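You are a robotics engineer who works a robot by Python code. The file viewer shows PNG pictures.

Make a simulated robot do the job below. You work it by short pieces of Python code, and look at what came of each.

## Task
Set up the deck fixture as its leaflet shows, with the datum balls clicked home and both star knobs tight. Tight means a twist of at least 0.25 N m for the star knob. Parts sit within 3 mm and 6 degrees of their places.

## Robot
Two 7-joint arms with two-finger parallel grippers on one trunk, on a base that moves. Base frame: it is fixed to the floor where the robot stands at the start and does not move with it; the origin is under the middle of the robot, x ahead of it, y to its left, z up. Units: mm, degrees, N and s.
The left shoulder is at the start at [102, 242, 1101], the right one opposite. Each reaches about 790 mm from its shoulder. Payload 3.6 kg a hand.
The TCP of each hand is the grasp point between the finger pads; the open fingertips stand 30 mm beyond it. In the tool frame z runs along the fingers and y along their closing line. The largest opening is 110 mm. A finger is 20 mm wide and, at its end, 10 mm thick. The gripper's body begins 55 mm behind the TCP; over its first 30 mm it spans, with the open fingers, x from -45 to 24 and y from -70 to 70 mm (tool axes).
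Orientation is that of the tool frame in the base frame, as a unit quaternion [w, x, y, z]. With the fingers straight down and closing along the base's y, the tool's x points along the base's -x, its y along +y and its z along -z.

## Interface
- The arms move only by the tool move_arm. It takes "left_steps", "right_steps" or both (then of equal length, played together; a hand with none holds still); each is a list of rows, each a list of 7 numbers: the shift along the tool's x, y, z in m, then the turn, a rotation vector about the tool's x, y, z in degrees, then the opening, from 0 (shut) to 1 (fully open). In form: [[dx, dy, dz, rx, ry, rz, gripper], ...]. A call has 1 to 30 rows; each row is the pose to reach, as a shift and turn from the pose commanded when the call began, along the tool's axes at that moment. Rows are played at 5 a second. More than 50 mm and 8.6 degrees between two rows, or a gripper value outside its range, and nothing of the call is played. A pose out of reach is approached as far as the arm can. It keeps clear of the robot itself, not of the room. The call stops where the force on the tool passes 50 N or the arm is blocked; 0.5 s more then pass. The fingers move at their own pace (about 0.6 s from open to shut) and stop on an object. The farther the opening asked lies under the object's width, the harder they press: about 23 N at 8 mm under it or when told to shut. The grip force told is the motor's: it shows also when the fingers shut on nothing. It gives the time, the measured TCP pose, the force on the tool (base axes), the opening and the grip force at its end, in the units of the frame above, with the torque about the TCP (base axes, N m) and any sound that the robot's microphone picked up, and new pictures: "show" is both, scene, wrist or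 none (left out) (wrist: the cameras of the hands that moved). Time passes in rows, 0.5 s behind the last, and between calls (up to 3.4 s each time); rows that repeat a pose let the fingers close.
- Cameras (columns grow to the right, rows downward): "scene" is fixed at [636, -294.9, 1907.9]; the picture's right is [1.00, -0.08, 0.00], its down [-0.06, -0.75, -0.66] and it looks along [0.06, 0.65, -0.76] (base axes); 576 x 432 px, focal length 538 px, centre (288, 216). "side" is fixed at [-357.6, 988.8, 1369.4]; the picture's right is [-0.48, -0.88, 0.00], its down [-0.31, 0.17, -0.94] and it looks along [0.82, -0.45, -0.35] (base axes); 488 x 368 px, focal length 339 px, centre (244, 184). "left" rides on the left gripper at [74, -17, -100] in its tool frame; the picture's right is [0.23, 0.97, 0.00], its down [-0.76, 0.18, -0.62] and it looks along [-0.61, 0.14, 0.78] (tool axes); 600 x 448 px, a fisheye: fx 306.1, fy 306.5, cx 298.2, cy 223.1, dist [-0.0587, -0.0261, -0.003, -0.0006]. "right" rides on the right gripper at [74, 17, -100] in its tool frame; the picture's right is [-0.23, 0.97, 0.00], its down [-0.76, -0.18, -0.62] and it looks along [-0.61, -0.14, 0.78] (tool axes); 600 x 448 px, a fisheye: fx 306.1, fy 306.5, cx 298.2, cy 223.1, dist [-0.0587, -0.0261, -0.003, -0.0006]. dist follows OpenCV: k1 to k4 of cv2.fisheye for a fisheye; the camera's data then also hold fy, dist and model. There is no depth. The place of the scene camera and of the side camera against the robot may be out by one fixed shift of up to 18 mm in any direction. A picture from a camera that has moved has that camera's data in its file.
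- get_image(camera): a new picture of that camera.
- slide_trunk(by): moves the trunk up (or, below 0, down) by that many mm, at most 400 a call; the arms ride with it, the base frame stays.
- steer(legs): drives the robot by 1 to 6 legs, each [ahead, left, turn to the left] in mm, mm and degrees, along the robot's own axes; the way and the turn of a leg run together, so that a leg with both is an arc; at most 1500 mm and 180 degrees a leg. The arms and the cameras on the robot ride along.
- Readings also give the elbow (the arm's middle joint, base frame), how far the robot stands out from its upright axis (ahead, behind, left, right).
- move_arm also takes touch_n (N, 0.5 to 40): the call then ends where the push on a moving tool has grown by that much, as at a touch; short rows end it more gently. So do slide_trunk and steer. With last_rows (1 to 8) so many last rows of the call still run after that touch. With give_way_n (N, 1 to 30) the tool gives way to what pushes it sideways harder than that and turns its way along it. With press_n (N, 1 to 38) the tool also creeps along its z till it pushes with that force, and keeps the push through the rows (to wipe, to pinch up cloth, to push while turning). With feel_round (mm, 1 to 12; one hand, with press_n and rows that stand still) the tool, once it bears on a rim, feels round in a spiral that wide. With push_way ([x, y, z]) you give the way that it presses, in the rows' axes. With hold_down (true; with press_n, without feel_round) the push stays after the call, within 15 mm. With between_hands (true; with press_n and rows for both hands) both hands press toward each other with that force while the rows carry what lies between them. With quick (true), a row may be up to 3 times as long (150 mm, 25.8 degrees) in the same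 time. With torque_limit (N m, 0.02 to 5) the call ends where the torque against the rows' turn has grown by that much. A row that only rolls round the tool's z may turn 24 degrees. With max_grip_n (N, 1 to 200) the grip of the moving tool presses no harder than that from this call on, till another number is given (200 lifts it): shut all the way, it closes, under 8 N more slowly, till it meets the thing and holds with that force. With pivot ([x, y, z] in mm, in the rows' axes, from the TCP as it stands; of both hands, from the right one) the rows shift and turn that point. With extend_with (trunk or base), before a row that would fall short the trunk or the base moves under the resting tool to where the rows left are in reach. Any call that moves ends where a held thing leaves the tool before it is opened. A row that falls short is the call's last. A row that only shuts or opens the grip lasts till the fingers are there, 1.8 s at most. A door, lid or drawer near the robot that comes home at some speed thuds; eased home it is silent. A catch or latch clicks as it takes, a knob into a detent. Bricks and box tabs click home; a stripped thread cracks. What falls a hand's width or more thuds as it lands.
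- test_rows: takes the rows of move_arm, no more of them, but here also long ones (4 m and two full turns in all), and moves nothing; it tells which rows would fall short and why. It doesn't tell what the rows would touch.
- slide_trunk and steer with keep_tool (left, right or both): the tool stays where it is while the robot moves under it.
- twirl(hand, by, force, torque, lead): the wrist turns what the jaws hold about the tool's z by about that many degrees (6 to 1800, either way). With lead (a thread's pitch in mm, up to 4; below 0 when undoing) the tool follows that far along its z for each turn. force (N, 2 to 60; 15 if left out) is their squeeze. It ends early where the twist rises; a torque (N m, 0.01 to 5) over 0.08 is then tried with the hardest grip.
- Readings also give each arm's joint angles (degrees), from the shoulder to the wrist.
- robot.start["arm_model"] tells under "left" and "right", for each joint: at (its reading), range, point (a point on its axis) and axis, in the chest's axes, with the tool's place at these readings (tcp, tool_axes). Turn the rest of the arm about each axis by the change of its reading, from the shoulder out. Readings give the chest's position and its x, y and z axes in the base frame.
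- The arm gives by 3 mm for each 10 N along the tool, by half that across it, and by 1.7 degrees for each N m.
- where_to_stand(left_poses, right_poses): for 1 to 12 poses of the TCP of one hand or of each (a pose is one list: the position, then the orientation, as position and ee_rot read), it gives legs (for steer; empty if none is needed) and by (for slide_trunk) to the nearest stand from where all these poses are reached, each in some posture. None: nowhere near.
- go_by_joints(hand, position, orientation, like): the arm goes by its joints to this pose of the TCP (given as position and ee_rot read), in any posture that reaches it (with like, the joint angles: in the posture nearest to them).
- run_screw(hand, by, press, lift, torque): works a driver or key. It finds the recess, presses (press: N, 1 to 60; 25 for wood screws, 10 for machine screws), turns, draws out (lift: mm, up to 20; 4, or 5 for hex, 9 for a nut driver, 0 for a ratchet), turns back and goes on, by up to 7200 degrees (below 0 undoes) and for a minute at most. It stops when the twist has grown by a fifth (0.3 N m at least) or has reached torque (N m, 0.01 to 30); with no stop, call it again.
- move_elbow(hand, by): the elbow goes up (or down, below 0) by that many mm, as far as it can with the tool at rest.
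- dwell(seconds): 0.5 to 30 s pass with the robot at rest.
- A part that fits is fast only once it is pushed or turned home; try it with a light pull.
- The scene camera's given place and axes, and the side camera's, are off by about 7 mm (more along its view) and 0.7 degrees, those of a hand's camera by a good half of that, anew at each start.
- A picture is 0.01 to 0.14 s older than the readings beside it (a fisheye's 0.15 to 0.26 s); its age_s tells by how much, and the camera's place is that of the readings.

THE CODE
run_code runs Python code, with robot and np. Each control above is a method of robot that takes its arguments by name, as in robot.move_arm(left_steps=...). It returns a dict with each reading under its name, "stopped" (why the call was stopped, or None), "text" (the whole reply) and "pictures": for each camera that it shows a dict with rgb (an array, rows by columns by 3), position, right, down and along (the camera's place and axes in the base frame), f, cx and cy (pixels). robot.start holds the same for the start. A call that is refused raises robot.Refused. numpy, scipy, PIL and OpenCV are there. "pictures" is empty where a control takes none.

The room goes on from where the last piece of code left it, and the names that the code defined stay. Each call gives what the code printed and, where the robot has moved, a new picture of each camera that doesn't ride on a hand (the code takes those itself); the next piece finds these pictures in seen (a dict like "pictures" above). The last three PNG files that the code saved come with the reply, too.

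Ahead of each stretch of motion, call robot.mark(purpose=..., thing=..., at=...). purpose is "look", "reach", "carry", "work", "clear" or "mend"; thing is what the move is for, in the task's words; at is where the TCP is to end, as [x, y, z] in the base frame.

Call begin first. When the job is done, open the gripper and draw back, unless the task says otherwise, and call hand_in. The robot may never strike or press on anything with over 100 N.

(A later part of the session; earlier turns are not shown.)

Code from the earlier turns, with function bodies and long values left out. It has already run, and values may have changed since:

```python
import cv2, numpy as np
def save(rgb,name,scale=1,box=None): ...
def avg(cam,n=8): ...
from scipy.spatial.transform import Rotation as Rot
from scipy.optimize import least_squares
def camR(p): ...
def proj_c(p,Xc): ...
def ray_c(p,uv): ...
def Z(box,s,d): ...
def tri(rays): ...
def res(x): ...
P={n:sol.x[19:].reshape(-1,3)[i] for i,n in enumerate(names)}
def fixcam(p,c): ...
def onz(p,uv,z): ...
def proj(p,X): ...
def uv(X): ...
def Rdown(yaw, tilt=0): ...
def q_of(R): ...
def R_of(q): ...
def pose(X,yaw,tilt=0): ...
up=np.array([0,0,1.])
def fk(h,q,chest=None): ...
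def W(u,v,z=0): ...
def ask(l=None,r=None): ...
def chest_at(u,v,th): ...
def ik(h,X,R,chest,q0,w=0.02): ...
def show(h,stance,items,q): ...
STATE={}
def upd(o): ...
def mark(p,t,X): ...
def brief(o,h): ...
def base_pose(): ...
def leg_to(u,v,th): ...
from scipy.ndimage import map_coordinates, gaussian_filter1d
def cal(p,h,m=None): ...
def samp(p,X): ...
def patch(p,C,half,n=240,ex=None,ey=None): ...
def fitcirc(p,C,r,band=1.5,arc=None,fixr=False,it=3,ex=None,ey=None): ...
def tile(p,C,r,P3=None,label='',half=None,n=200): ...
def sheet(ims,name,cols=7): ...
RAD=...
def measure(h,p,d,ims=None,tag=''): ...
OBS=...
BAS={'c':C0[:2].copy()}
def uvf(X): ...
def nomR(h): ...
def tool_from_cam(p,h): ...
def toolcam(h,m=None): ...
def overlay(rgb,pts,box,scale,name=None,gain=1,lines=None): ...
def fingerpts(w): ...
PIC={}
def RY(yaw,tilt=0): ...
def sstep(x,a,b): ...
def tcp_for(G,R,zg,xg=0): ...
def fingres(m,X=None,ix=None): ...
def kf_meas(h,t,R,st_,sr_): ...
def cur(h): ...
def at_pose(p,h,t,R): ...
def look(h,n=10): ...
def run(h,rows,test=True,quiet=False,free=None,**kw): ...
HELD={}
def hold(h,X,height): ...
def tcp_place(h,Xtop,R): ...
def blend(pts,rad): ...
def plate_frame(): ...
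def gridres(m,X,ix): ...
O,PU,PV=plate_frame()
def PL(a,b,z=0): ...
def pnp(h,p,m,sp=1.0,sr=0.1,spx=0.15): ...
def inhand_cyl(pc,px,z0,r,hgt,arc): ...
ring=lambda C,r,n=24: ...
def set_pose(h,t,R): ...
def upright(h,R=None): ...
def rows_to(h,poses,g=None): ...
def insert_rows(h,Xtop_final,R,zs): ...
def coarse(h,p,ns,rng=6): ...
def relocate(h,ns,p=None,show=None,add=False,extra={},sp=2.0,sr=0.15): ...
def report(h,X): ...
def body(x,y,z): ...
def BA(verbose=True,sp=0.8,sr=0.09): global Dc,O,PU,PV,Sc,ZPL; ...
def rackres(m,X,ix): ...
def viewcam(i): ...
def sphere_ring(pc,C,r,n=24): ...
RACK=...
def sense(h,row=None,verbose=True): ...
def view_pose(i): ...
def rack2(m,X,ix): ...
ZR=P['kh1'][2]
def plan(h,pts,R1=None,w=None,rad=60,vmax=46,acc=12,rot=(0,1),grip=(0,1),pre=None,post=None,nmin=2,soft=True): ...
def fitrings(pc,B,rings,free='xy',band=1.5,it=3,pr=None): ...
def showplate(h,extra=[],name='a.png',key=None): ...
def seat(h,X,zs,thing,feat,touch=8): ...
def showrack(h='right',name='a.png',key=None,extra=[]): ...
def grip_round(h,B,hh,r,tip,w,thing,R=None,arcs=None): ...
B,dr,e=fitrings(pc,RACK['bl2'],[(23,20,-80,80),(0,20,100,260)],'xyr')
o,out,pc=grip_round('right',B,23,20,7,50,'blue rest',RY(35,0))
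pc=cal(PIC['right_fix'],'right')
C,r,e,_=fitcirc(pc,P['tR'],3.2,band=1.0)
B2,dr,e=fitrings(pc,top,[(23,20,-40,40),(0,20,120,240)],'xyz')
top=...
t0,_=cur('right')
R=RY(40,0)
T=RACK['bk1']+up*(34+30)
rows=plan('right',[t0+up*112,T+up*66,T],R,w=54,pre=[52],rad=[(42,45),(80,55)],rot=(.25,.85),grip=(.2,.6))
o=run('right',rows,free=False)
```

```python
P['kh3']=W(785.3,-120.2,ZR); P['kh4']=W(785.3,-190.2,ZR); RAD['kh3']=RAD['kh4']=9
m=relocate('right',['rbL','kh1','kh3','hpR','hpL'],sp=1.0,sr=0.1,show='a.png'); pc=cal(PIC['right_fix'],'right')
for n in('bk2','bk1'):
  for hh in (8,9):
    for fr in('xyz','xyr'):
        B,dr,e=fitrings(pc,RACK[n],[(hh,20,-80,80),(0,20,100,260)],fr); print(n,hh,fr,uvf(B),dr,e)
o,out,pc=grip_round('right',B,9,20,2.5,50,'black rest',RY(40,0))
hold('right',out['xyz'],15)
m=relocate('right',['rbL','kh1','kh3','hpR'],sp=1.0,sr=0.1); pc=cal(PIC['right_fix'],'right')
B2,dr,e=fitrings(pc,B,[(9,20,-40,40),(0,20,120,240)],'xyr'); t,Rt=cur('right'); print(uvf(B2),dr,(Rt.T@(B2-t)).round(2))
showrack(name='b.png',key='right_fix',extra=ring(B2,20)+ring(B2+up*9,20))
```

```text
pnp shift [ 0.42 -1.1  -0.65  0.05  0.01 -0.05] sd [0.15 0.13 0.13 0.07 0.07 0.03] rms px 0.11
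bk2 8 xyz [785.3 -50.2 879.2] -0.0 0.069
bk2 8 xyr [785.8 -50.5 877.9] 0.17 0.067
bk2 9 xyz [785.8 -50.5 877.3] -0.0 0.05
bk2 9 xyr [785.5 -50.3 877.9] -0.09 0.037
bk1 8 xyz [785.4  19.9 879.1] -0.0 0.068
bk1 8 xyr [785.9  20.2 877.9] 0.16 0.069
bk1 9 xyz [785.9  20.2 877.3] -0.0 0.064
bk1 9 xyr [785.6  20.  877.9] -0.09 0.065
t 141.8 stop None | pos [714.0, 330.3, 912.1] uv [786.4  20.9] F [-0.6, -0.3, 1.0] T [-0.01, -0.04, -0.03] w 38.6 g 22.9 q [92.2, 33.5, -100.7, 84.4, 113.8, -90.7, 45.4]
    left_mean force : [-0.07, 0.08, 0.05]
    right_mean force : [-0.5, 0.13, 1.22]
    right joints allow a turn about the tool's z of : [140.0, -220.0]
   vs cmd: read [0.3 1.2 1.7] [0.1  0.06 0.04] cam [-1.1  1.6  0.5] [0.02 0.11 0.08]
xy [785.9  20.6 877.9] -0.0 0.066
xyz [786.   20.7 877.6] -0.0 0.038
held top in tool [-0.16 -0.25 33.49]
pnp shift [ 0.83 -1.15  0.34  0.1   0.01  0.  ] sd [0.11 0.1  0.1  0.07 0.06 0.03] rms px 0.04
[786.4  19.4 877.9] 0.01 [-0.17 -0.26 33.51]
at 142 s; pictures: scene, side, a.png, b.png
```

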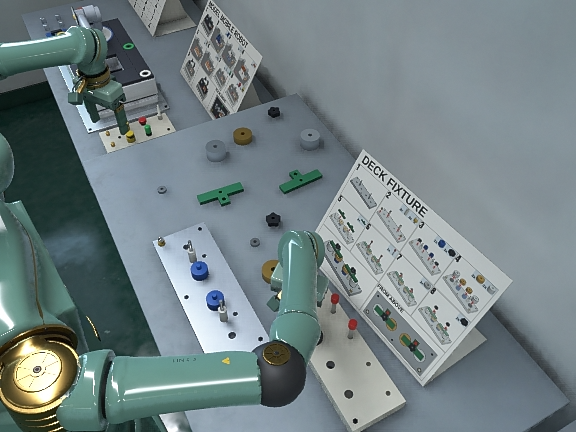

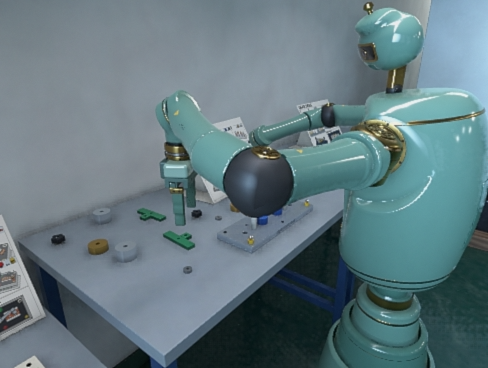

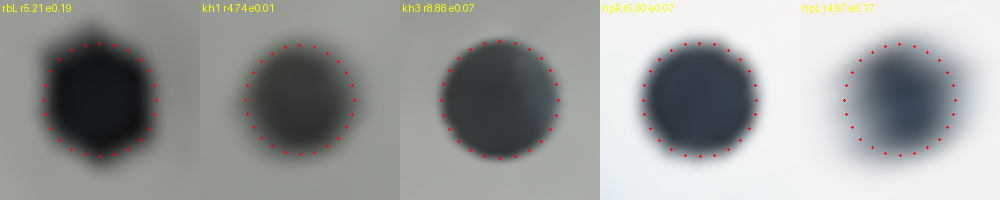

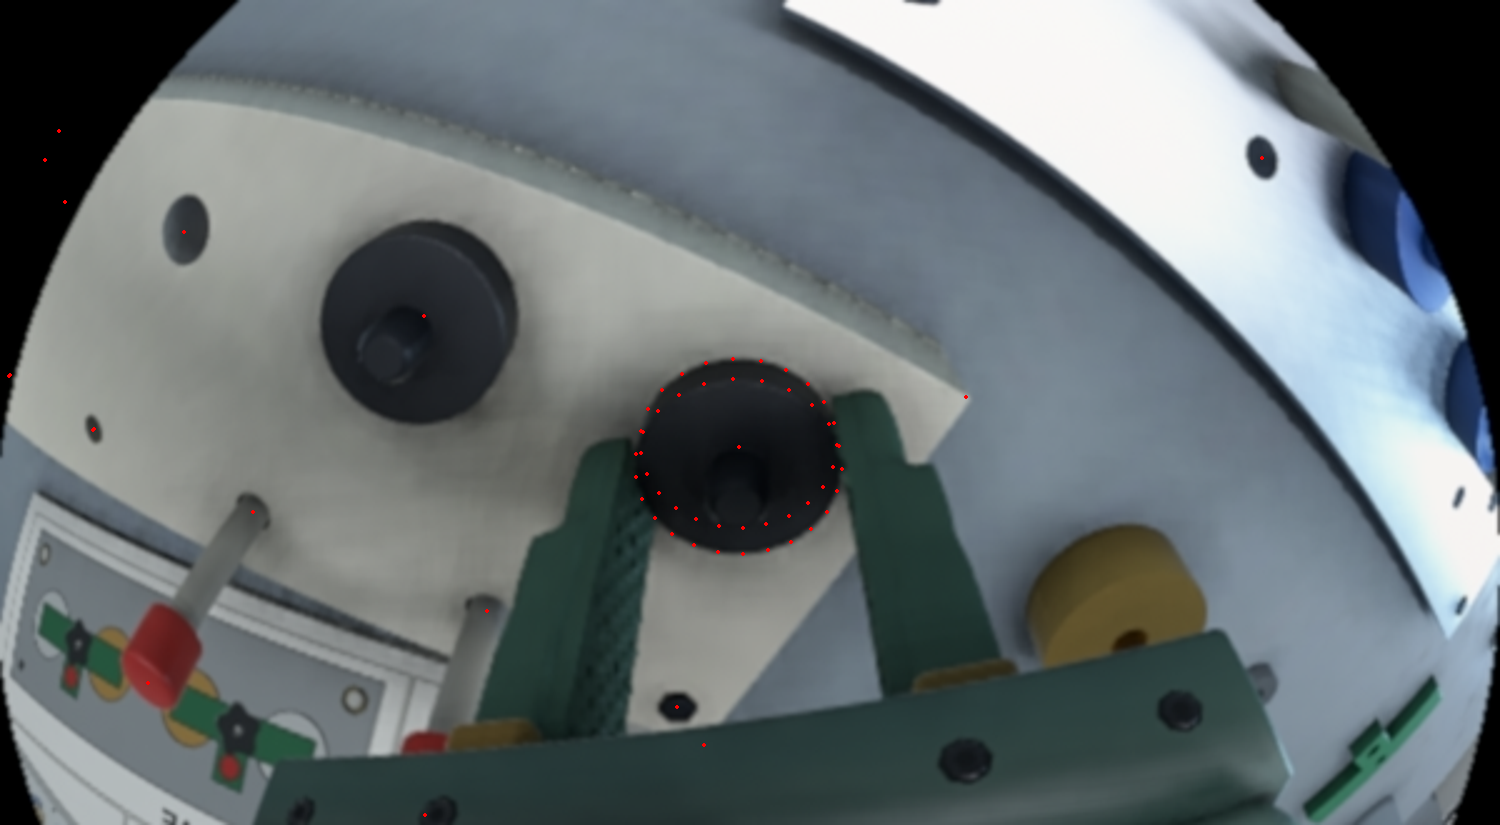

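```python
R=upright('right',RY(50,0)); T=tcp_place('right',PL(0,135,31),R); t0,_=cur('right')
rows=plan('right',[t0+up*110,T+up*88,T],R,rad=[(65,70),(35,30)],rot=(.2,.8))
mark('carry','black rest',T)
o=run('right',rows)
look('right',24); showplate('right')
```

```text
t 145.8 stop None | pos [461.0, 536.8, 935.4] uv [635.7 310.7] F [0.3, 0.4, -0.7] T [-0.01, -0.03, 0.02] w 38.6 g 23.4 q [96.6, -10.5, -104.1, 74.6, 120.3, -91.7, 69.3]
    right joints allow a turn about the tool's z of : [120.0, -250.0]
   vs cmd: read [ 0.2  1.2 -0.7] [-0.61 -0.09 -0.29] cam [-0.5  2.9 -1. ] [-0.52 -0.19 -0.3 ]
at 146 s; pictures: scene, side, a.png
```

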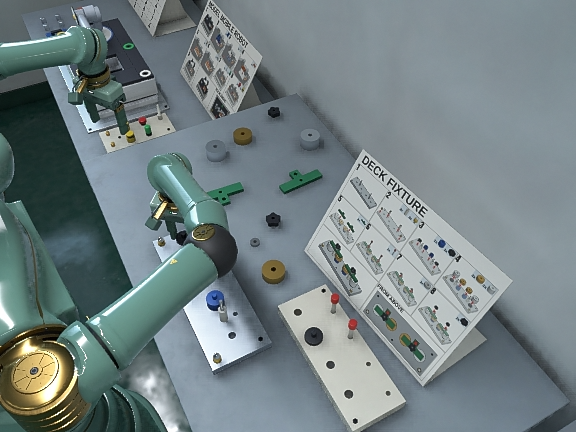

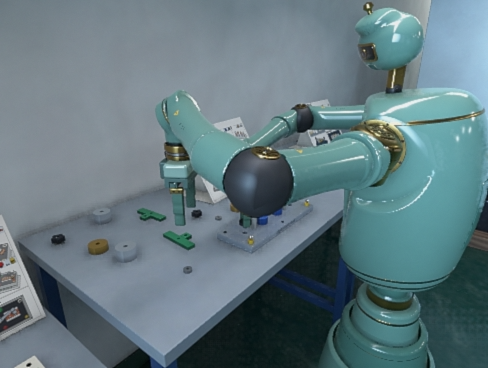

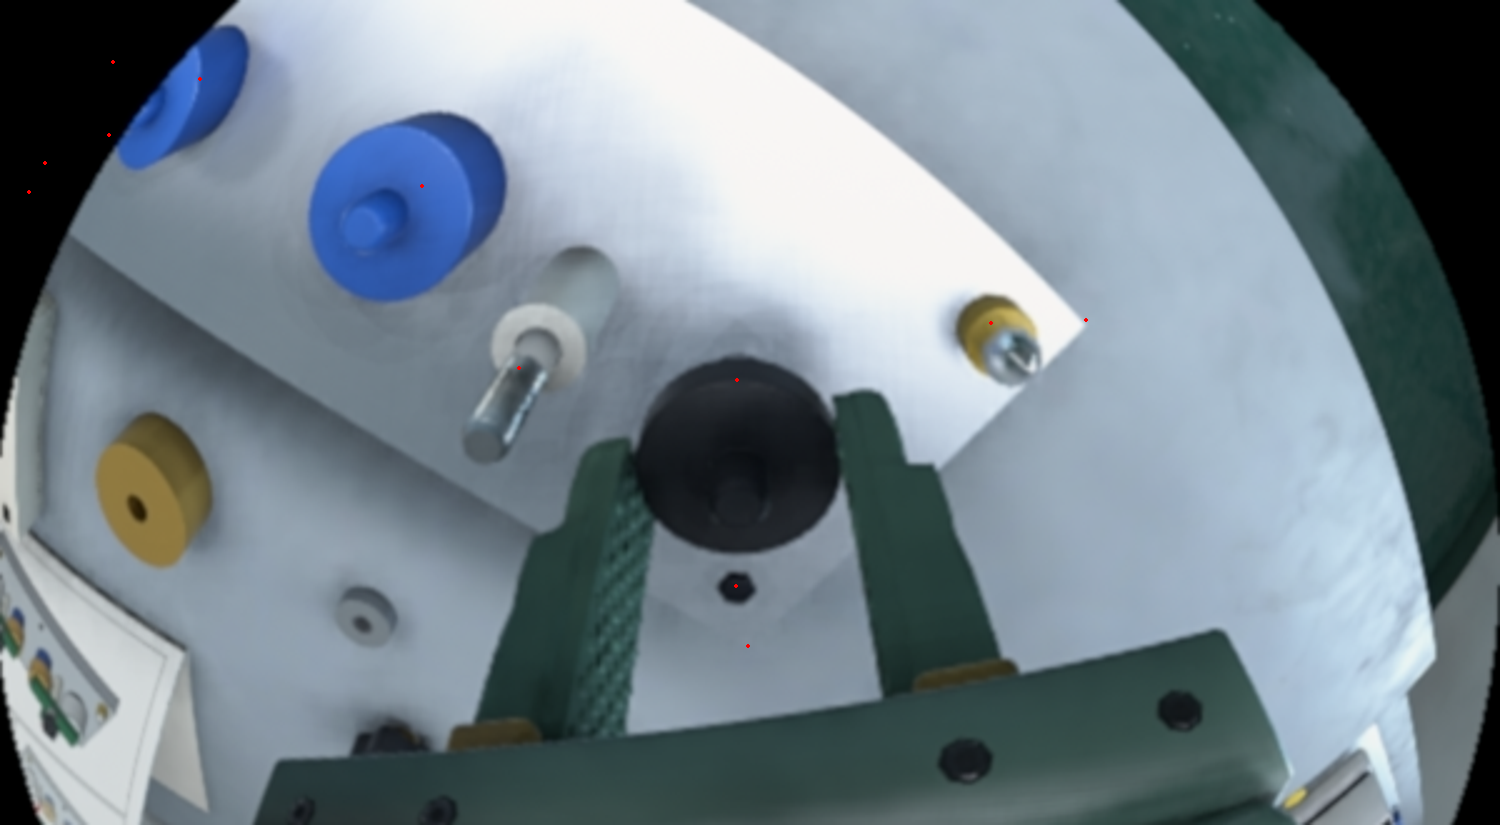

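```python
PRIMS=[('c',(0,90),9,0,40),('c',(0,-90),9,0,40),('c',(0,90),4,0,75),('c',(0,-90),4,0,75),('c',(-50,172),9,0,25),('c',(-50,-172),9,0,25),('c',(0,45),20,0,23),('c',(0,-45),20,0,23),('c',(0,45),6,0,35),('c',(0,-45),6,0,35)]
HELDSH={'left':None,'right':None}  # (r, z0, z1) about the held reference point, or a callable
def visible(h,p,X,w,prims=None,held=None,mg=2.5):
    pc=cal(p,h); t,R=tool_from_cam(p,h); s=np.linspace(0.015,0.85,170)[None,:,None]
    Q=X[:,None,:]+(pc['position']-X)[:,None,:]*s; Tq=(Q-t)@R; ay=np.abs(Tq[...,1]); ax=np.abs(Tq[...,0])
    occ=(ax<11+mg)&(ay>w/2-mg)&(ay<w/2+18+mg)&(Tq[...,2]<30+mg)&(Tq[...,2]>-70)
    occ|=(Tq[...,0]<24+mg)&(ay<72+mg)&(Tq[...,2]<-53+mg)
    if held is not None:
        D=Tq-HELD[h]['top']; hz=D@HELD[h]['ax']
        if callable(held): occ|=held(D,hz,mg)
        else: occ|=(np.linalg.norm(D-hz[...,None]*HELD[h]['ax'],axis=-1)<held[0]+mg)&(hz>held[1]-mg)&(hz<held[2]+mg)
    A=(Q-O)@PU; Bq=(Q-O)@PV; Zq=Q[...,2]-O[2]
    for pr in (PRIMS if prims is None else prims):
        if pr[0]=='c': occ|=(np.hypot(A-pr[1][0],Bq-pr[1][1])<pr[2]+mg)&(Zq>pr[3]-mg)&(Zq<pr[4]+mg)
        else: occ|=(A>pr[1]-mg)&(A<pr[2]+mg)&(Bq>pr[3]-mg)&(Bq<pr[4]+mg)&(Zq>pr[5]-mg)&(Zq<pr[6]+mg)
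    px=proj(pc,X)
    return ~occ.any(1)&(np.hypot(px[:,0]-p['cx'],px[:,1]-p['cy'])<283)&(px[:,1]>6)&(px[:,1]<335)&((X-pc['position'])@camR(pc)[:,2]>0)
EDGE=dict(F=-68.,B=68.,L=190.,R=-190.)
def edge_model():
    out={}
    for k in'FB': out[k]=(np.array([PL(EDGE[k],b) for b in np.arange(-184,185,5.)]),PV,PU)
    for k in'LR': out[k]=(np.array([PL(a,EDGE[k]) for a in np.arange(-62,63,4.)]),PU,PV)
    return out
def edge_find(pc,X,tan,rng=2.5):
    px=proj(pc,X); d=proj(pc,X+tan)-px; d/=np.linalg.norm(d,axis=1)[:,None]; n=np.c_[-d[:,1],d[:,0]]
    s=np.linspace(-rng,rng,51); I=0
    for k in(-1.5,0,1.5):
        q=px[:,None,:]+n[:,None,:]*s[None,:,None]+d[:,None,:]*k
        I=I+np.stack([map_coordinates(pc['rgb'][...,c],[q[...,1]-.5,q[...,0]-.5],order=3,mode='nearest') for c in range(3)],-1)/3
    G=np.linalg.norm(gaussian_filter1d(I,0.35/(s[1]-s[0]),axis=1,order=1,mode='nearest'),axis=2)/(s[1]-s[0])
    j=G.argmax(1); ok=(j>3)&(j<47)&(G.max(1)>9)
    return px+n*s[j][:,None],n,ok
def edge_check(h,q,w,prims,held=None):
    pc=cal(q,h); out={}
    for k,(X,tan,nrm) in edge_model().items():
        v=visible(h,q,X,w,prims,held)
        if v.sum()<5: continue
        e,n,ok=edge_find(pc,X[v],tan)
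        if ok.sum()<5: continue
        d=[(onz(pc,a,O[2])-x)@nrm for a,x in zip(e[ok],X[v][ok])]; out[k]=(int(ok.sum()),round(float(np.median(d)),2),round(float(np.std(d)),2))
    return out
for i,v in enumerate(OBS):
    if len([n for n in v['o'] if n[0]=='h'])>=3 and i>4 and i<len(BAS['e']):
        q=at_pose(v['p'],v['h'],*view_pose(i)); print(i,v['h'],edge_check(v['h'],q,110 if i==11 else 18,PRIMS[:4]))
```

```text
5 left {'F': (19, 0.17, 0.1), 'B': (46, -0.0, 0.13), 'R': (23, -0.0, 0.09)}
6 left {'F': (22, 0.14, 0.07), 'B': (34, -0.1, 0.25), 'R': (17, 0.1, 0.1)}
8 left {'F': (65, 0.21, 0.13), 'B': (25, -0.12, 0.46), 'L': (30, 0.14, 0.14), 'R': (12, 0.0, 0.31)}
9 left {'F': (67, 0.21, 0.12), 'B': (14, -0.1, 0.15), 'L': (31, 0.0, 0.09), 'R': (9, 0.23, 0.18)}
10 left {'F': (63, 0.31, 0.21), 'B': (7, -0.43, 0.16), 'L': (24, -0.13, 0.12)}
11 right {'F': (74, 0.16, 0.17), 'B': (66, -0.17, 0.21), 'L': (15, 0.33, 0.24), 'R': (32, -0.13, 0.24)}
14 right {'F': (42, -0.08, 0.21), 'L': (13, 0.0, 0.44)}
17 right {'F': (53, -0.06, 0.17), 'B': (9, 0.21, 0.13), 'R': (5, 0.06, 0.1)}
at 146 s; pictures: none, as the robot has not moved
```

```python
EDGE.update(F=-67.88,B=67.9)
def fix(h,ns=(),held=None,show=None,sp=1.5,sr=0.11,draw=[],extra_px={}):
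    p=PIC[h]; t0,R0=tool_from_cam(p,h); w=STATE[h+'_width']+1.6; x=np.zeros(6); EM=edge_model()
    def pose(x): return t0+x[:3],Rot.from_rotvec(np.radians(x[3:])).as_matrix()@R0
    for it,rng in enumerate((5,2.5,1.8)):
        q=at_pose(p,h,*pose(x)); pc=cal(q,h); E=[]
        for k,(X,tan,nrm) in EM.items():
            v=visible(h,q,X,w,held=held)
            if v.sum()<3: continue
            e,n,ok=edge_find(pc,X[v],tan,rng)
            if ok.sum()>=3: E.append((k,X[v][ok],e[ok],n[ok]))
        m=measure(h,q,{n:None for n in ns}); m.update(extra_px)
        def f(x):
            c=cal(at_pose(p,h,*pose(x)),h); r=[((proj(c,X)-e)*n).sum(1)/(0.2*np.sqrt(max(len(X)/3,1))) for k,X,e,n in E]
            if m: r.append(((proj(c,np.array([P[n] for n in m]))-np.array(list(m.values())))/0.2).ravel())
            return np.concatenate(r+[x[:3]/sp,x[3:]/sr])
        s=least_squares(f,x,loss='soft_l1',f_scale=0.5); x=s.x
    sd=np.sqrt(np.diag(np.linalg.inv(s.jac.T@s.jac))); t,R=pose(x); q=at_pose(p,h,t,R); pc=cal(q,h)
    print('fix shift',x.round(2),'sd',sd[:3].round(2),{k:(len(X),round(float(np.median(((proj(pc,X)-e)*n).sum(1))),2)) for k,X,e,n in E},{n:round(float(np.linalg.norm(proj(pc,P[n])[0]-m[n])),2) for n in m})
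    set_pose(h,t,R); PIC[h+'_fix']=q
    if show: overlay(p['rgb'],list(np.concatenate([e for k,X,e,n in E]))+list(m.values())+(list(proj(pc,draw)) if len(draw) else []),(0,0,600,330),2.5,show)
    return pc
pc=fix('right',['boBL','br1','w2'],held=(20,0,21),show='a.png')
top,bot=report('right',PL(0,135,0))
C,r,e,_=fitcirc(pc,P['tL'],3.3,band=1.0); print('stud top',uvf(C-P['tL']),r)
B2,dr,e=fitrings(pc,top,[(9,20,-40,40),(0,20,120,160),(0,20,200,240)],'xyz'); print('slip',uvf(B2-top),e)
B3,dr,e=fitrings(pc,PL(0,45),[(23,20,-80,80),(0,20,100,260)],'xyr'); print('blue L',uvf(B3-PL(0,45)),dr,e)
B3,dr,e=fitrings(pc,PL(-50,172),[(0,8.9,100,260)],'xy'); print('ball L',uvf(B3-PL(-50,172)),dr,e)
```

```text
fix shift [-0.37 -1.45  0.16  0.09 -0.1  -0.04] sd [0.25 0.31 0.26] {'F': (21, -0.0), 'B': (32, -0.03), 'L': (3, 0.0)} {'boBL': 0.26, 'br1': 0.42, 'w2': 0.14}
axis [-0.0041  0.0074  1.    ] bottom [-0.3 -0.1 15.5] top [-0.4 -0.  30.5]
stud top [-1.   0.3  0. ] 3.4351194590449072
slip [ 0.   0.  -0.1] 0.037
blue L [-0.3  0.7  0. ] -0.17 0.034
ball L [ 0.4  0.3 -0. ] -0.0 0.041
at 146 s; pictures: a.png
```

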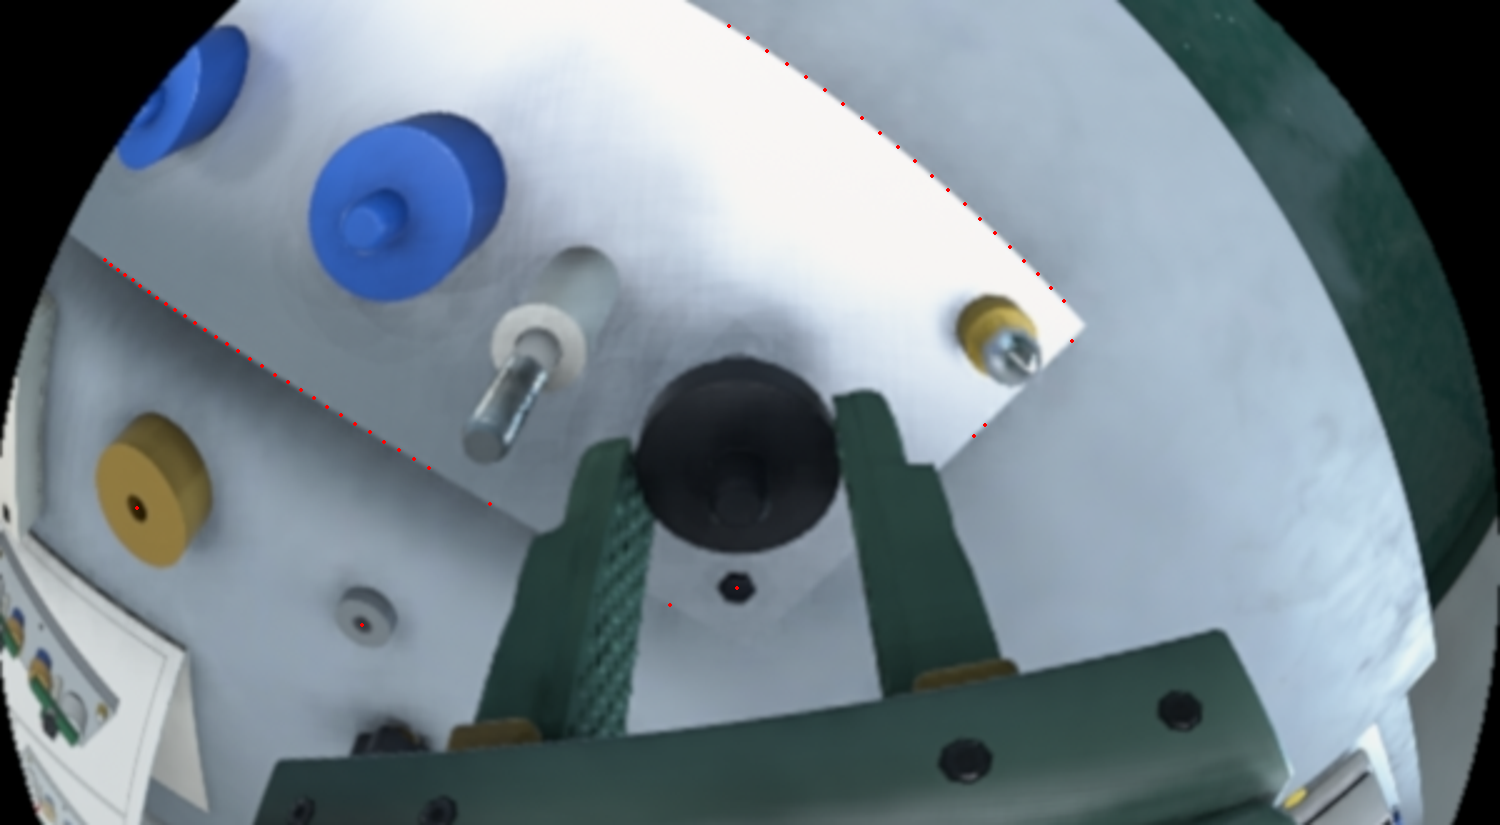

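```python
def seat(h,X,zs,thing,feat=(),held=None,touch=8,show='a.png',R=None):
    R=upright(h) if R is None else R; rows,T=insert_rows(h,X,R,zs)
    mark('carry',thing,T)
    o=run(h,rows,touch_n=touch)
    look(h,16); fix(h,feat,held=held,show=show); return report(h,X)
top,bot=seat('right',PL(0,135,0),[27,23.5,20.5,18,15,12,8,5,2,0,-2,-3.5],'black rest',['boBL','br1'],held=(20,0,21))
```

```text
t 149.0 stop stopped in row 12 (right hand): the force on the tool changed by as much as was asked; the commanded pose now lies on the row's line, as far along as the tool got | pos [461.3, 537.0, 903.5] uv [636.1 310.7] F [0.2, -0.1, -1.0] T [-0.04, 0.01, -0.01] w 38.6 g 23.4 q [92.6, -10.8, -105.4, 72.5, 116.1, -88.8, 67.2]
    right joints allow a turn about the tool's z of : [120.0, -250.0]
    stopped in row 12 (right hand) : the force on the tool changed by as much as was asked; the commanded pose now lies on the row's line, as far along as the tool got
fix shift [ 0.91 -0.49  0.53  0.03 -0.07 -0.02] sd [0.18 0.25 0.23] {'F': (20, 0.03), 'B': (24, -0.0), 'L': (3, 0.02)} {'boBL': 0.42, 'br1': 0.53}
axis [5.4e-03 5.0e-04 1.0e+00] bottom [  1.1   0.9 -15.8] top [ 1.2  0.9 -0.8]
at 149 s; pictures: scene, side, a.png
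```

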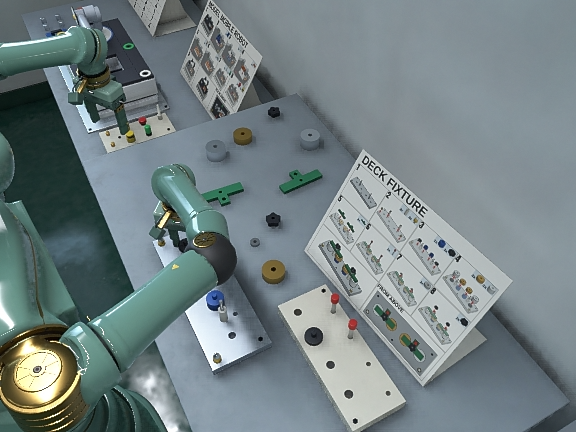

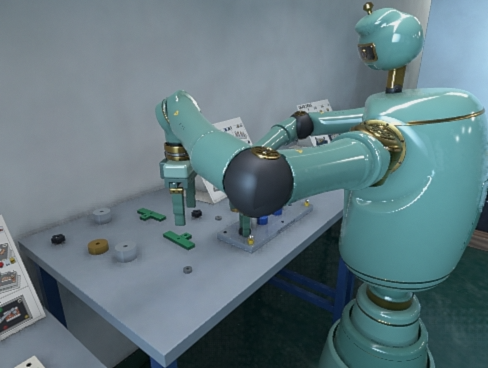

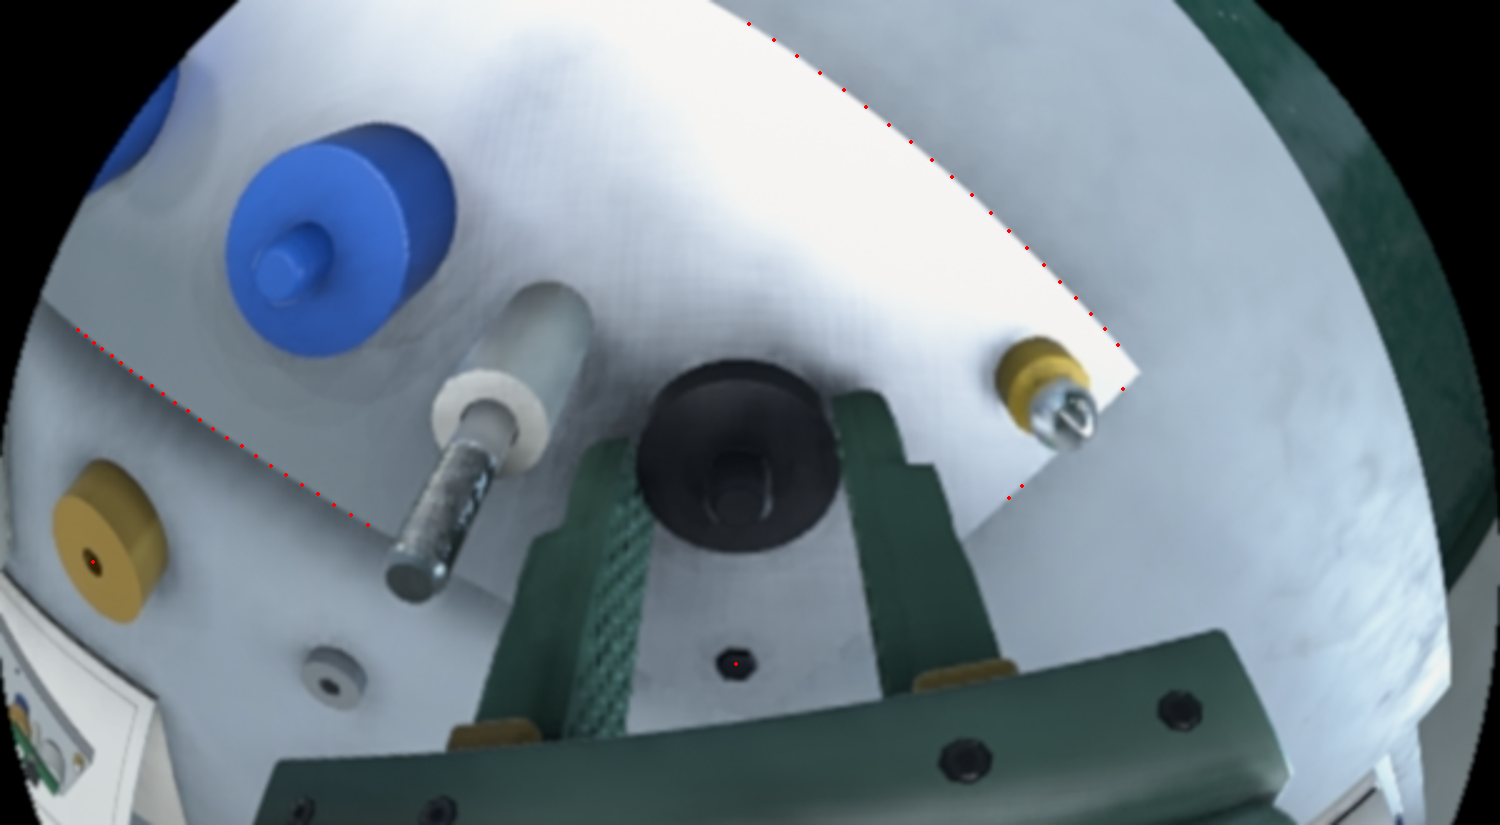

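```python
PRIMS+=[('c',(0,135),20,0,9),('c',(0,135),6,0,21)]
t0,_=cur('right'); R=RY(40,0); T=RACK['bk2']+up*(34+30)
rows=plan('right',[t0+up*120,T+up*66,T],R,w=54,pre=[52],rad=[(35,30),(80,55)],rot=(.25,.85),grip=(.2,.6))
print(len(rows))
mark('reach','black rest',T)
o=run('right',rows,free=False)
look('right',24); showrack()
```

```text
21
t 153.6 stop None | pos [741.6, 266.0, 940.4] uv [786.3 -49. ] F [-1.1, -0.3, -0.1] T [0.01, 0.01, -0.01] w 53.8 g 0.1 q [95.1, 44.5, -99.4, 89.9, 116.3, -94.0, 40.7]
    right joints allow a turn about the tool's z of : [150.0, -220.0]
at 154 s; pictures: scene, side, a.png
```

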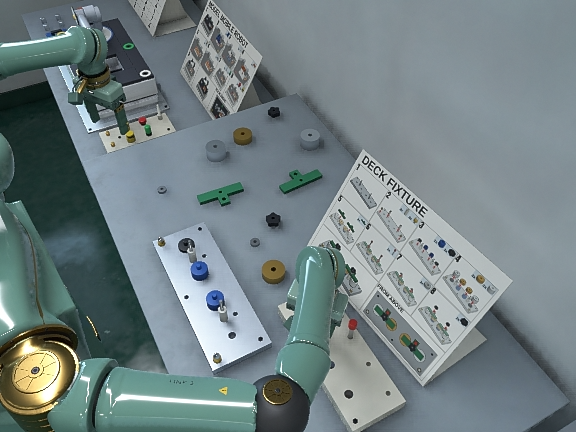

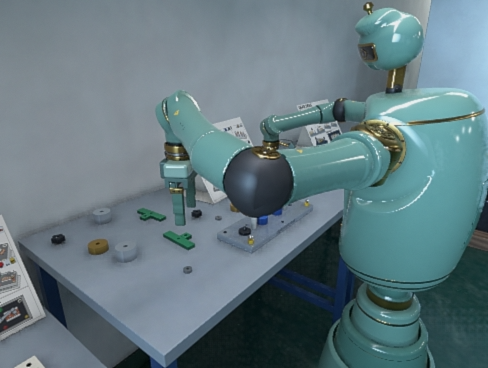

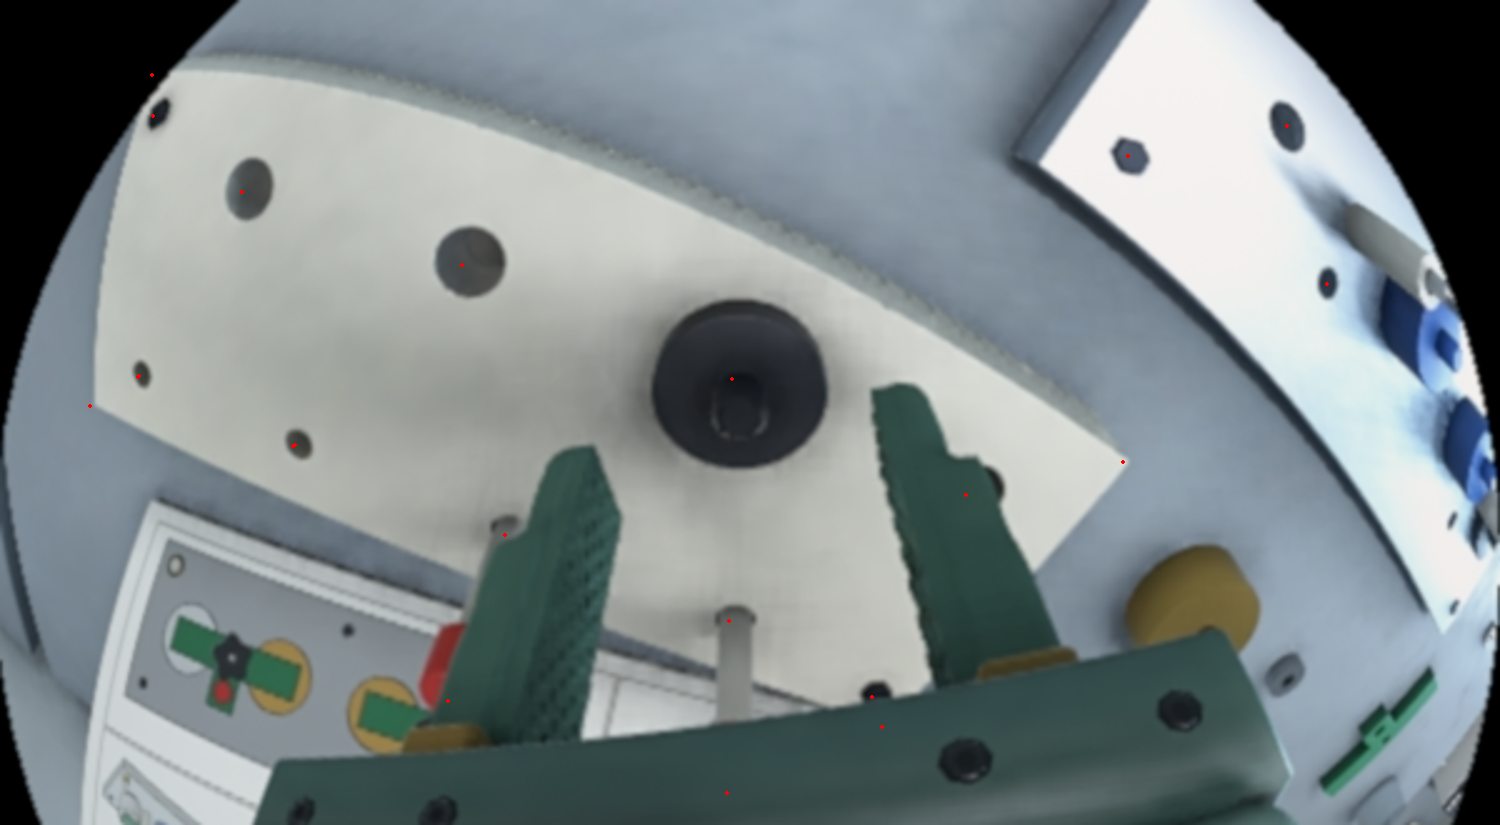

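```python
m=relocate('right',['kh1','kh2','kh3','kh4','hpR','hoR','boBR'],sp=1.0,sr=0.1,add=True); pc=cal(PIC['right_fix'],'right')
B,dr,e=fitrings(pc,RACK['bk2'],[(9,20,-80,80),(0,20,100,260)],'xyr'); print(uvf(B),dr,e)
o,out,pc=grip_round('right',B,9,20,2.5,50,'black rest',RY(40,0))
hold('right',out['xyz'],15)
if 37<o['right_width']<41:
    R=upright('right',RY(45,0)); T=tcp_place('right',PL(0,-135,31),R); t0,_=cur('right')
    rows=plan('right',[t0+up*75,T+up*50,T],R,rad=[(40,50),(50,40)],rot=(.2,.8))
    mark('carry','black rest',T)
    o=run('right',rows)
    look('right',24); showplate('right')
```

```text
pnp shift [ 1.11 -0.87  0.72  0.    0.04 -0.06] sd [0.13 0.12 0.11 0.08 0.06 0.03] rms px 0.08
[785.6 -50.1 877.9] -0.13 0.035
t 155.5 stop None | pos [741.3, 265.7, 910.9] uv [785.9 -49.2] F [-0.7, -0.2, 0.9] T [0.0, 0.05, 0.01] w 39.0 g 23.0 q [91.4, 43.5, -99.6, 88.1, 112.7, -91.0, 39.3]
    left_mean force : [0.12, 0.05, -0.03]
    right_mean force : [-1.21, -0.48, 1.34]
    right joints allow a turn about the tool's z of : [150.0, -220.0]
   vs cmd: read [-0.1  0.9  0.5] [-0.35 -0.08  0.2 ] cam [-0.9  0.4  0. ] [-0.27 -0.1   0.15]
xy [786.6 -49.2 877.9] 0.0 0.066
xyz [786.5 -49.2 878.1] -0.0 0.059
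held top in tool [-1.1  -0.18 32.49]
t 158.4 stop None | pos [568.0, 287.0, 934.7] uv [635.2  38.9] F [-0.9, 0.5, -1.3] T [0.02, -0.01, -0.01] w 39.2 g 22.9 q [96.6, 40.8, -104.7, 122.1, 108.6, -92.8, 72.2]
    right joints allow a turn about the tool's z of : [110.0, -250.0]
   vs cmd: read [ 0.7  0.  -0.4] [ 0.15 -0.11 -0.22] cam [-1.2 -0.2  0.5] [ 0.15 -0.15 -0.25]
at 158 s; pictures: scene, side, a.png
```

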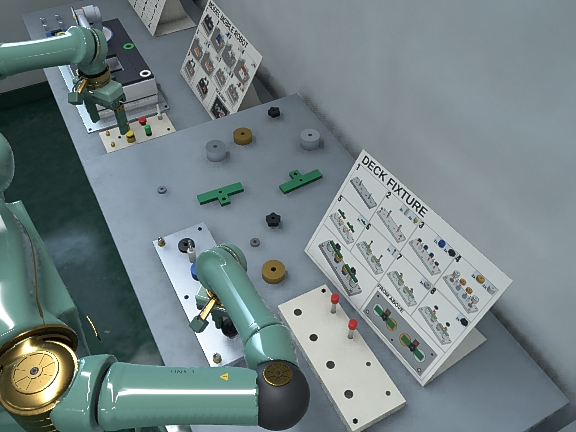

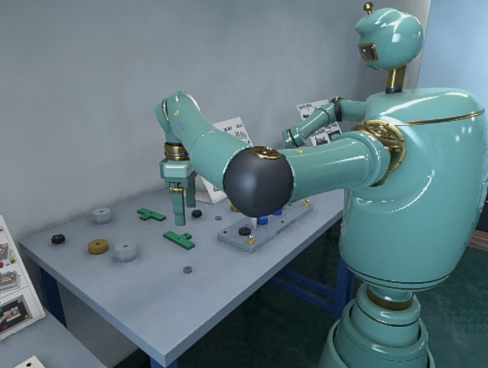

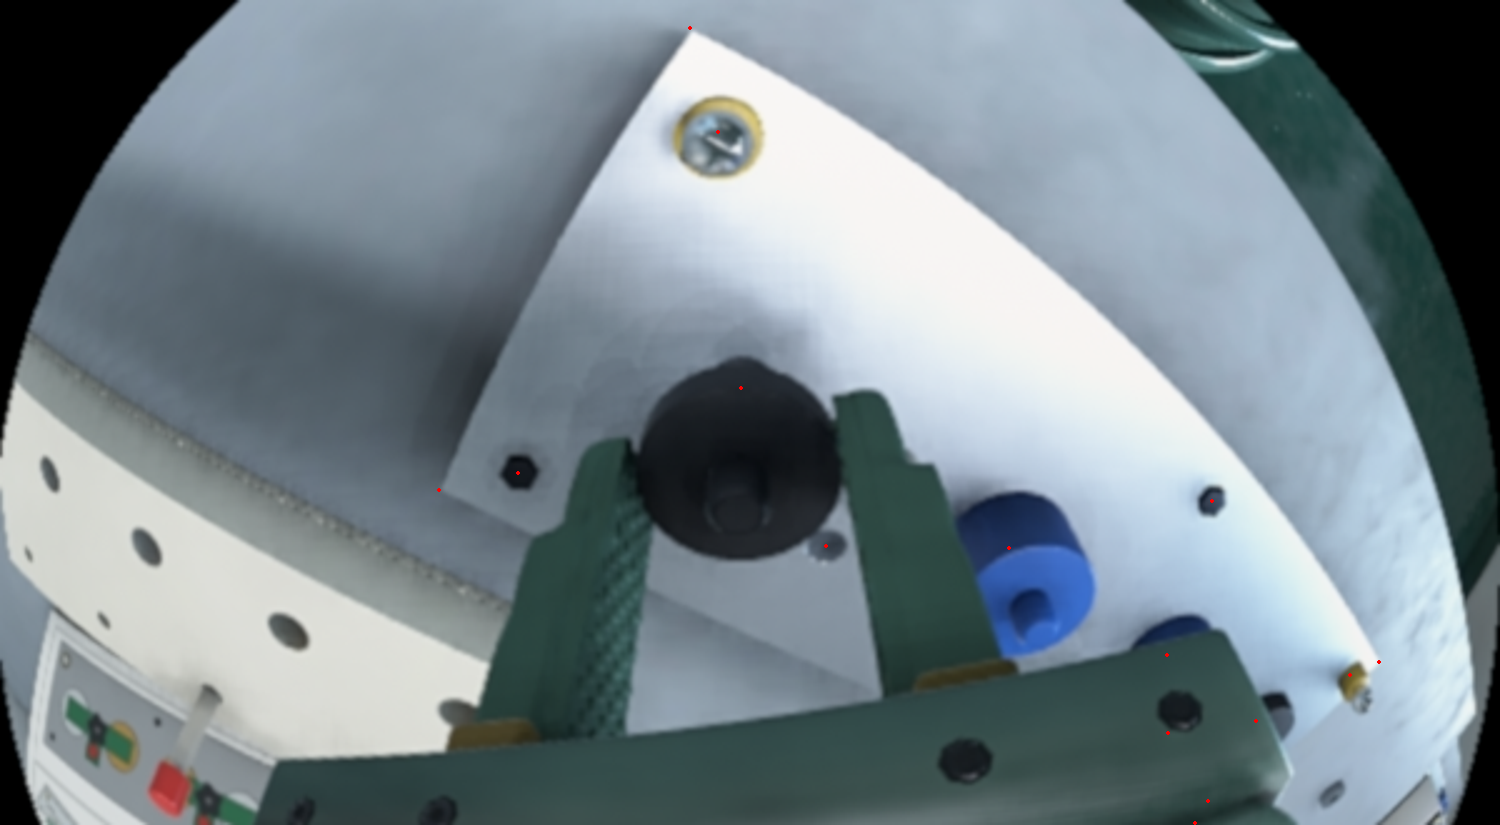

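```python
pc=fix('right',['boBR','boF','hpR'],held=(20,0,21))
top,bot=report('right',PL(0,-135,0))
B2,dr,e=fitrings(pc,top,[(9,20,-40,40),(0,20,120,155),(0,20,205,240)],'xyz'); print('slip',uvf(B2-top),e)
if np.linalg.norm((B2-top)[:2])<0.5:
    top,bot=seat('right',PL(0,-135,0),[27,23.5,20.5,18,15,12,8,5,2,0,-2,-3.5],'black rest',['boBR','boF'],held=(20,0,21))
```

```text
fix shift [ 0.19 -0.39  0.43 -0.01  0.02  0.02] sd [0.14 0.14 0.17] {'F': (49, -0.0), 'B': (12, -0.07), 'R': (32, 0.07)} {'boBR': 0.1, 'boF': 0.08, 'hpR': 0.13}
axis [-0.0019 -0.0022  1.    ] bottom [ 0.  -0.4 16.4] top [-0.  -0.4 31.4]
slip [ 0.  -0.1  0.1] 0.036
t 161.7 stop stopped in row 12 (right hand): the force on the tool changed by as much as was asked; the commanded pose now lies on the row's line, as far along as the tool got | pos [566.4, 286.8, 903.0] uv [633.7  39.4] F [1.4, 1.4, -1.5] T [0.03, -0.05, -0.01] w 39.2 g 23.2 q [92.0, 40.1, -105.7, 120.1, 102.7, -90.3, 71.2]
    right joints allow a turn about the tool's z of : [100.0, -250.0]
    stopped in row 12 (right hand) : the force on the tool changed by as much as was asked; the commanded pose now lies on the row's line, as far along as the tool got
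fix shift [ 1.67 -0.59 -0.03  0.01  0.04 -0.03] sd [0.1  0.09 0.17] {'F': (40, -0.01), 'R': (32, -0.0)} {'boBR': 0.15, 'boF': 0.08}
axis [-0.0028 -0.0046  1.    ] bottom [  0.7  -0.1 -16. ] top [ 0.6 -0.1 -1. ]
at 162 s; pictures: scene, side, a.png
```

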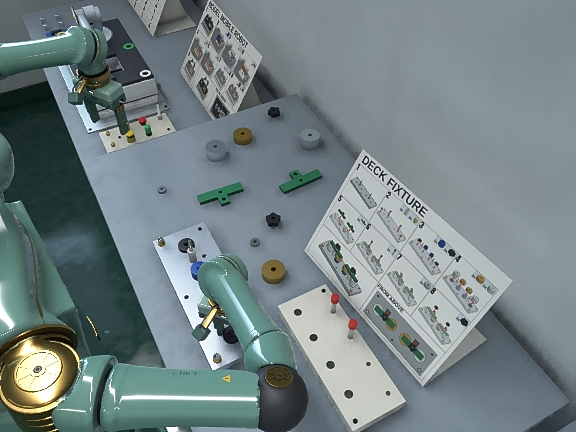

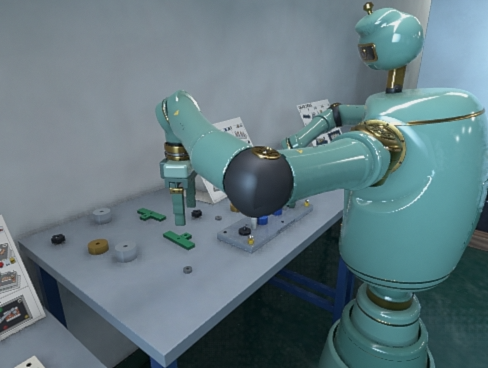

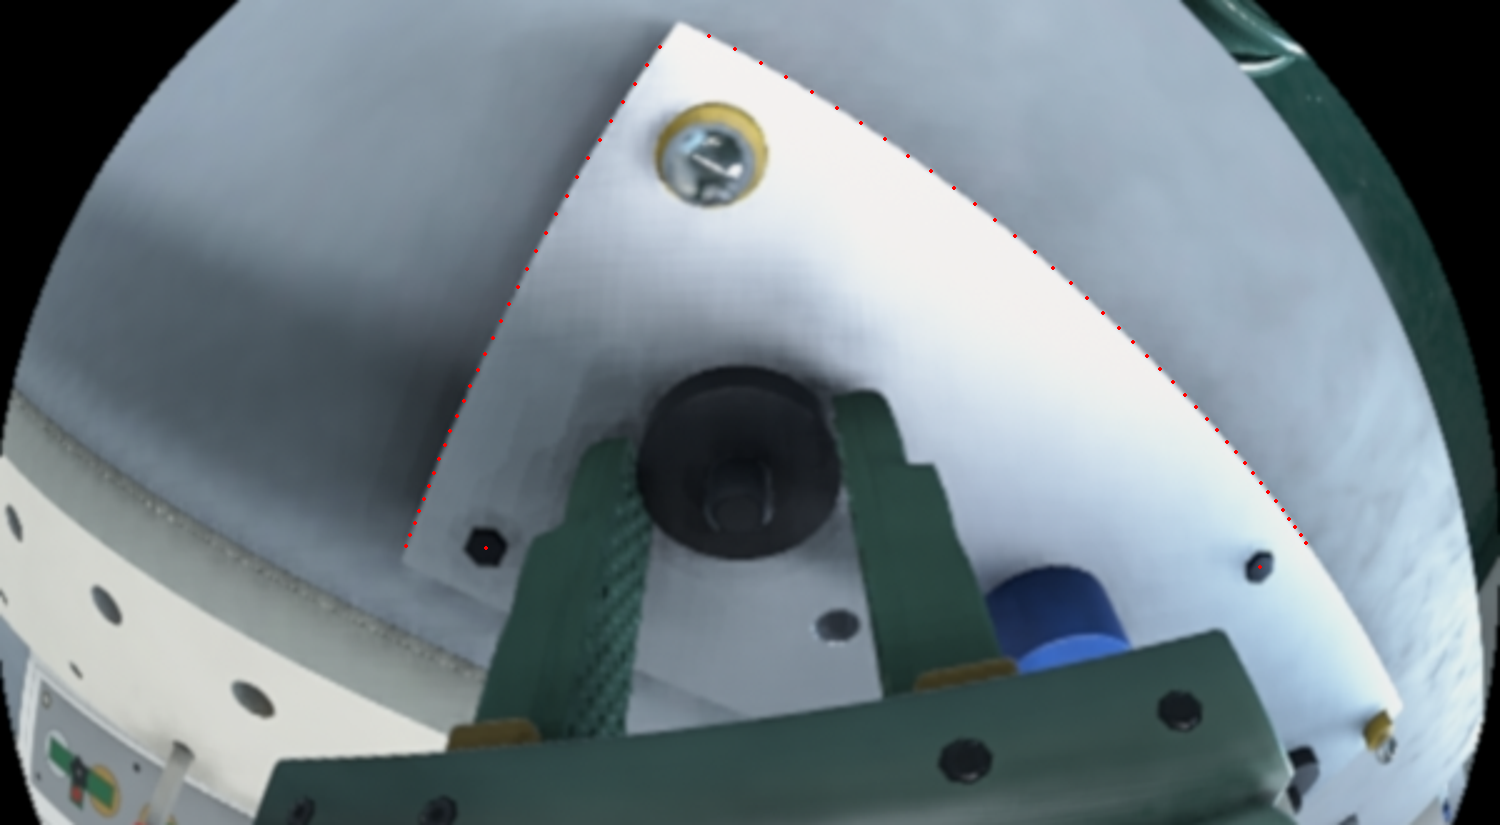

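```python
PRIMS+=[('c',(0,-135),20,0,9),('c',(0,-135),6,0,21)]
ZT=850.5
t0,_=cur('right'); R=RY(50,0); T=np.r_[P['br1'][:2],872+14+30]
rows=plan('right',[t0+up*120,T+up*95,T],R,w=72,pre=[52],rad=[(32,30),(75,80)],rot=(.25,.85),grip=(.3,.7))
print(len(rows))
mark('reach','brass disc',T)
o=run('right',rows,free=False)
look('right',24); pc=cal(PIC['right'],'right'); B0=np.r_[P['br1'][:2],ZT]
showrack(extra=ring(B0,28)+ring(B0+up*21,28))
```

```text
18
t 165.6 stop None | pos [666.7, 453.2, 914.6] uv [791.6 152.5] F [0.3, 0.4, 0.1] T [0.01, 0.02, 0.0] w 72.3 g 0.1 q [90.4, 11.1, -97.6, 65.8, 116.3, -94.8, 40.9]
    right joints allow a turn about the tool's z of : [150.0, -220.0]
at 166 s; pictures: scene, side, a.png
```

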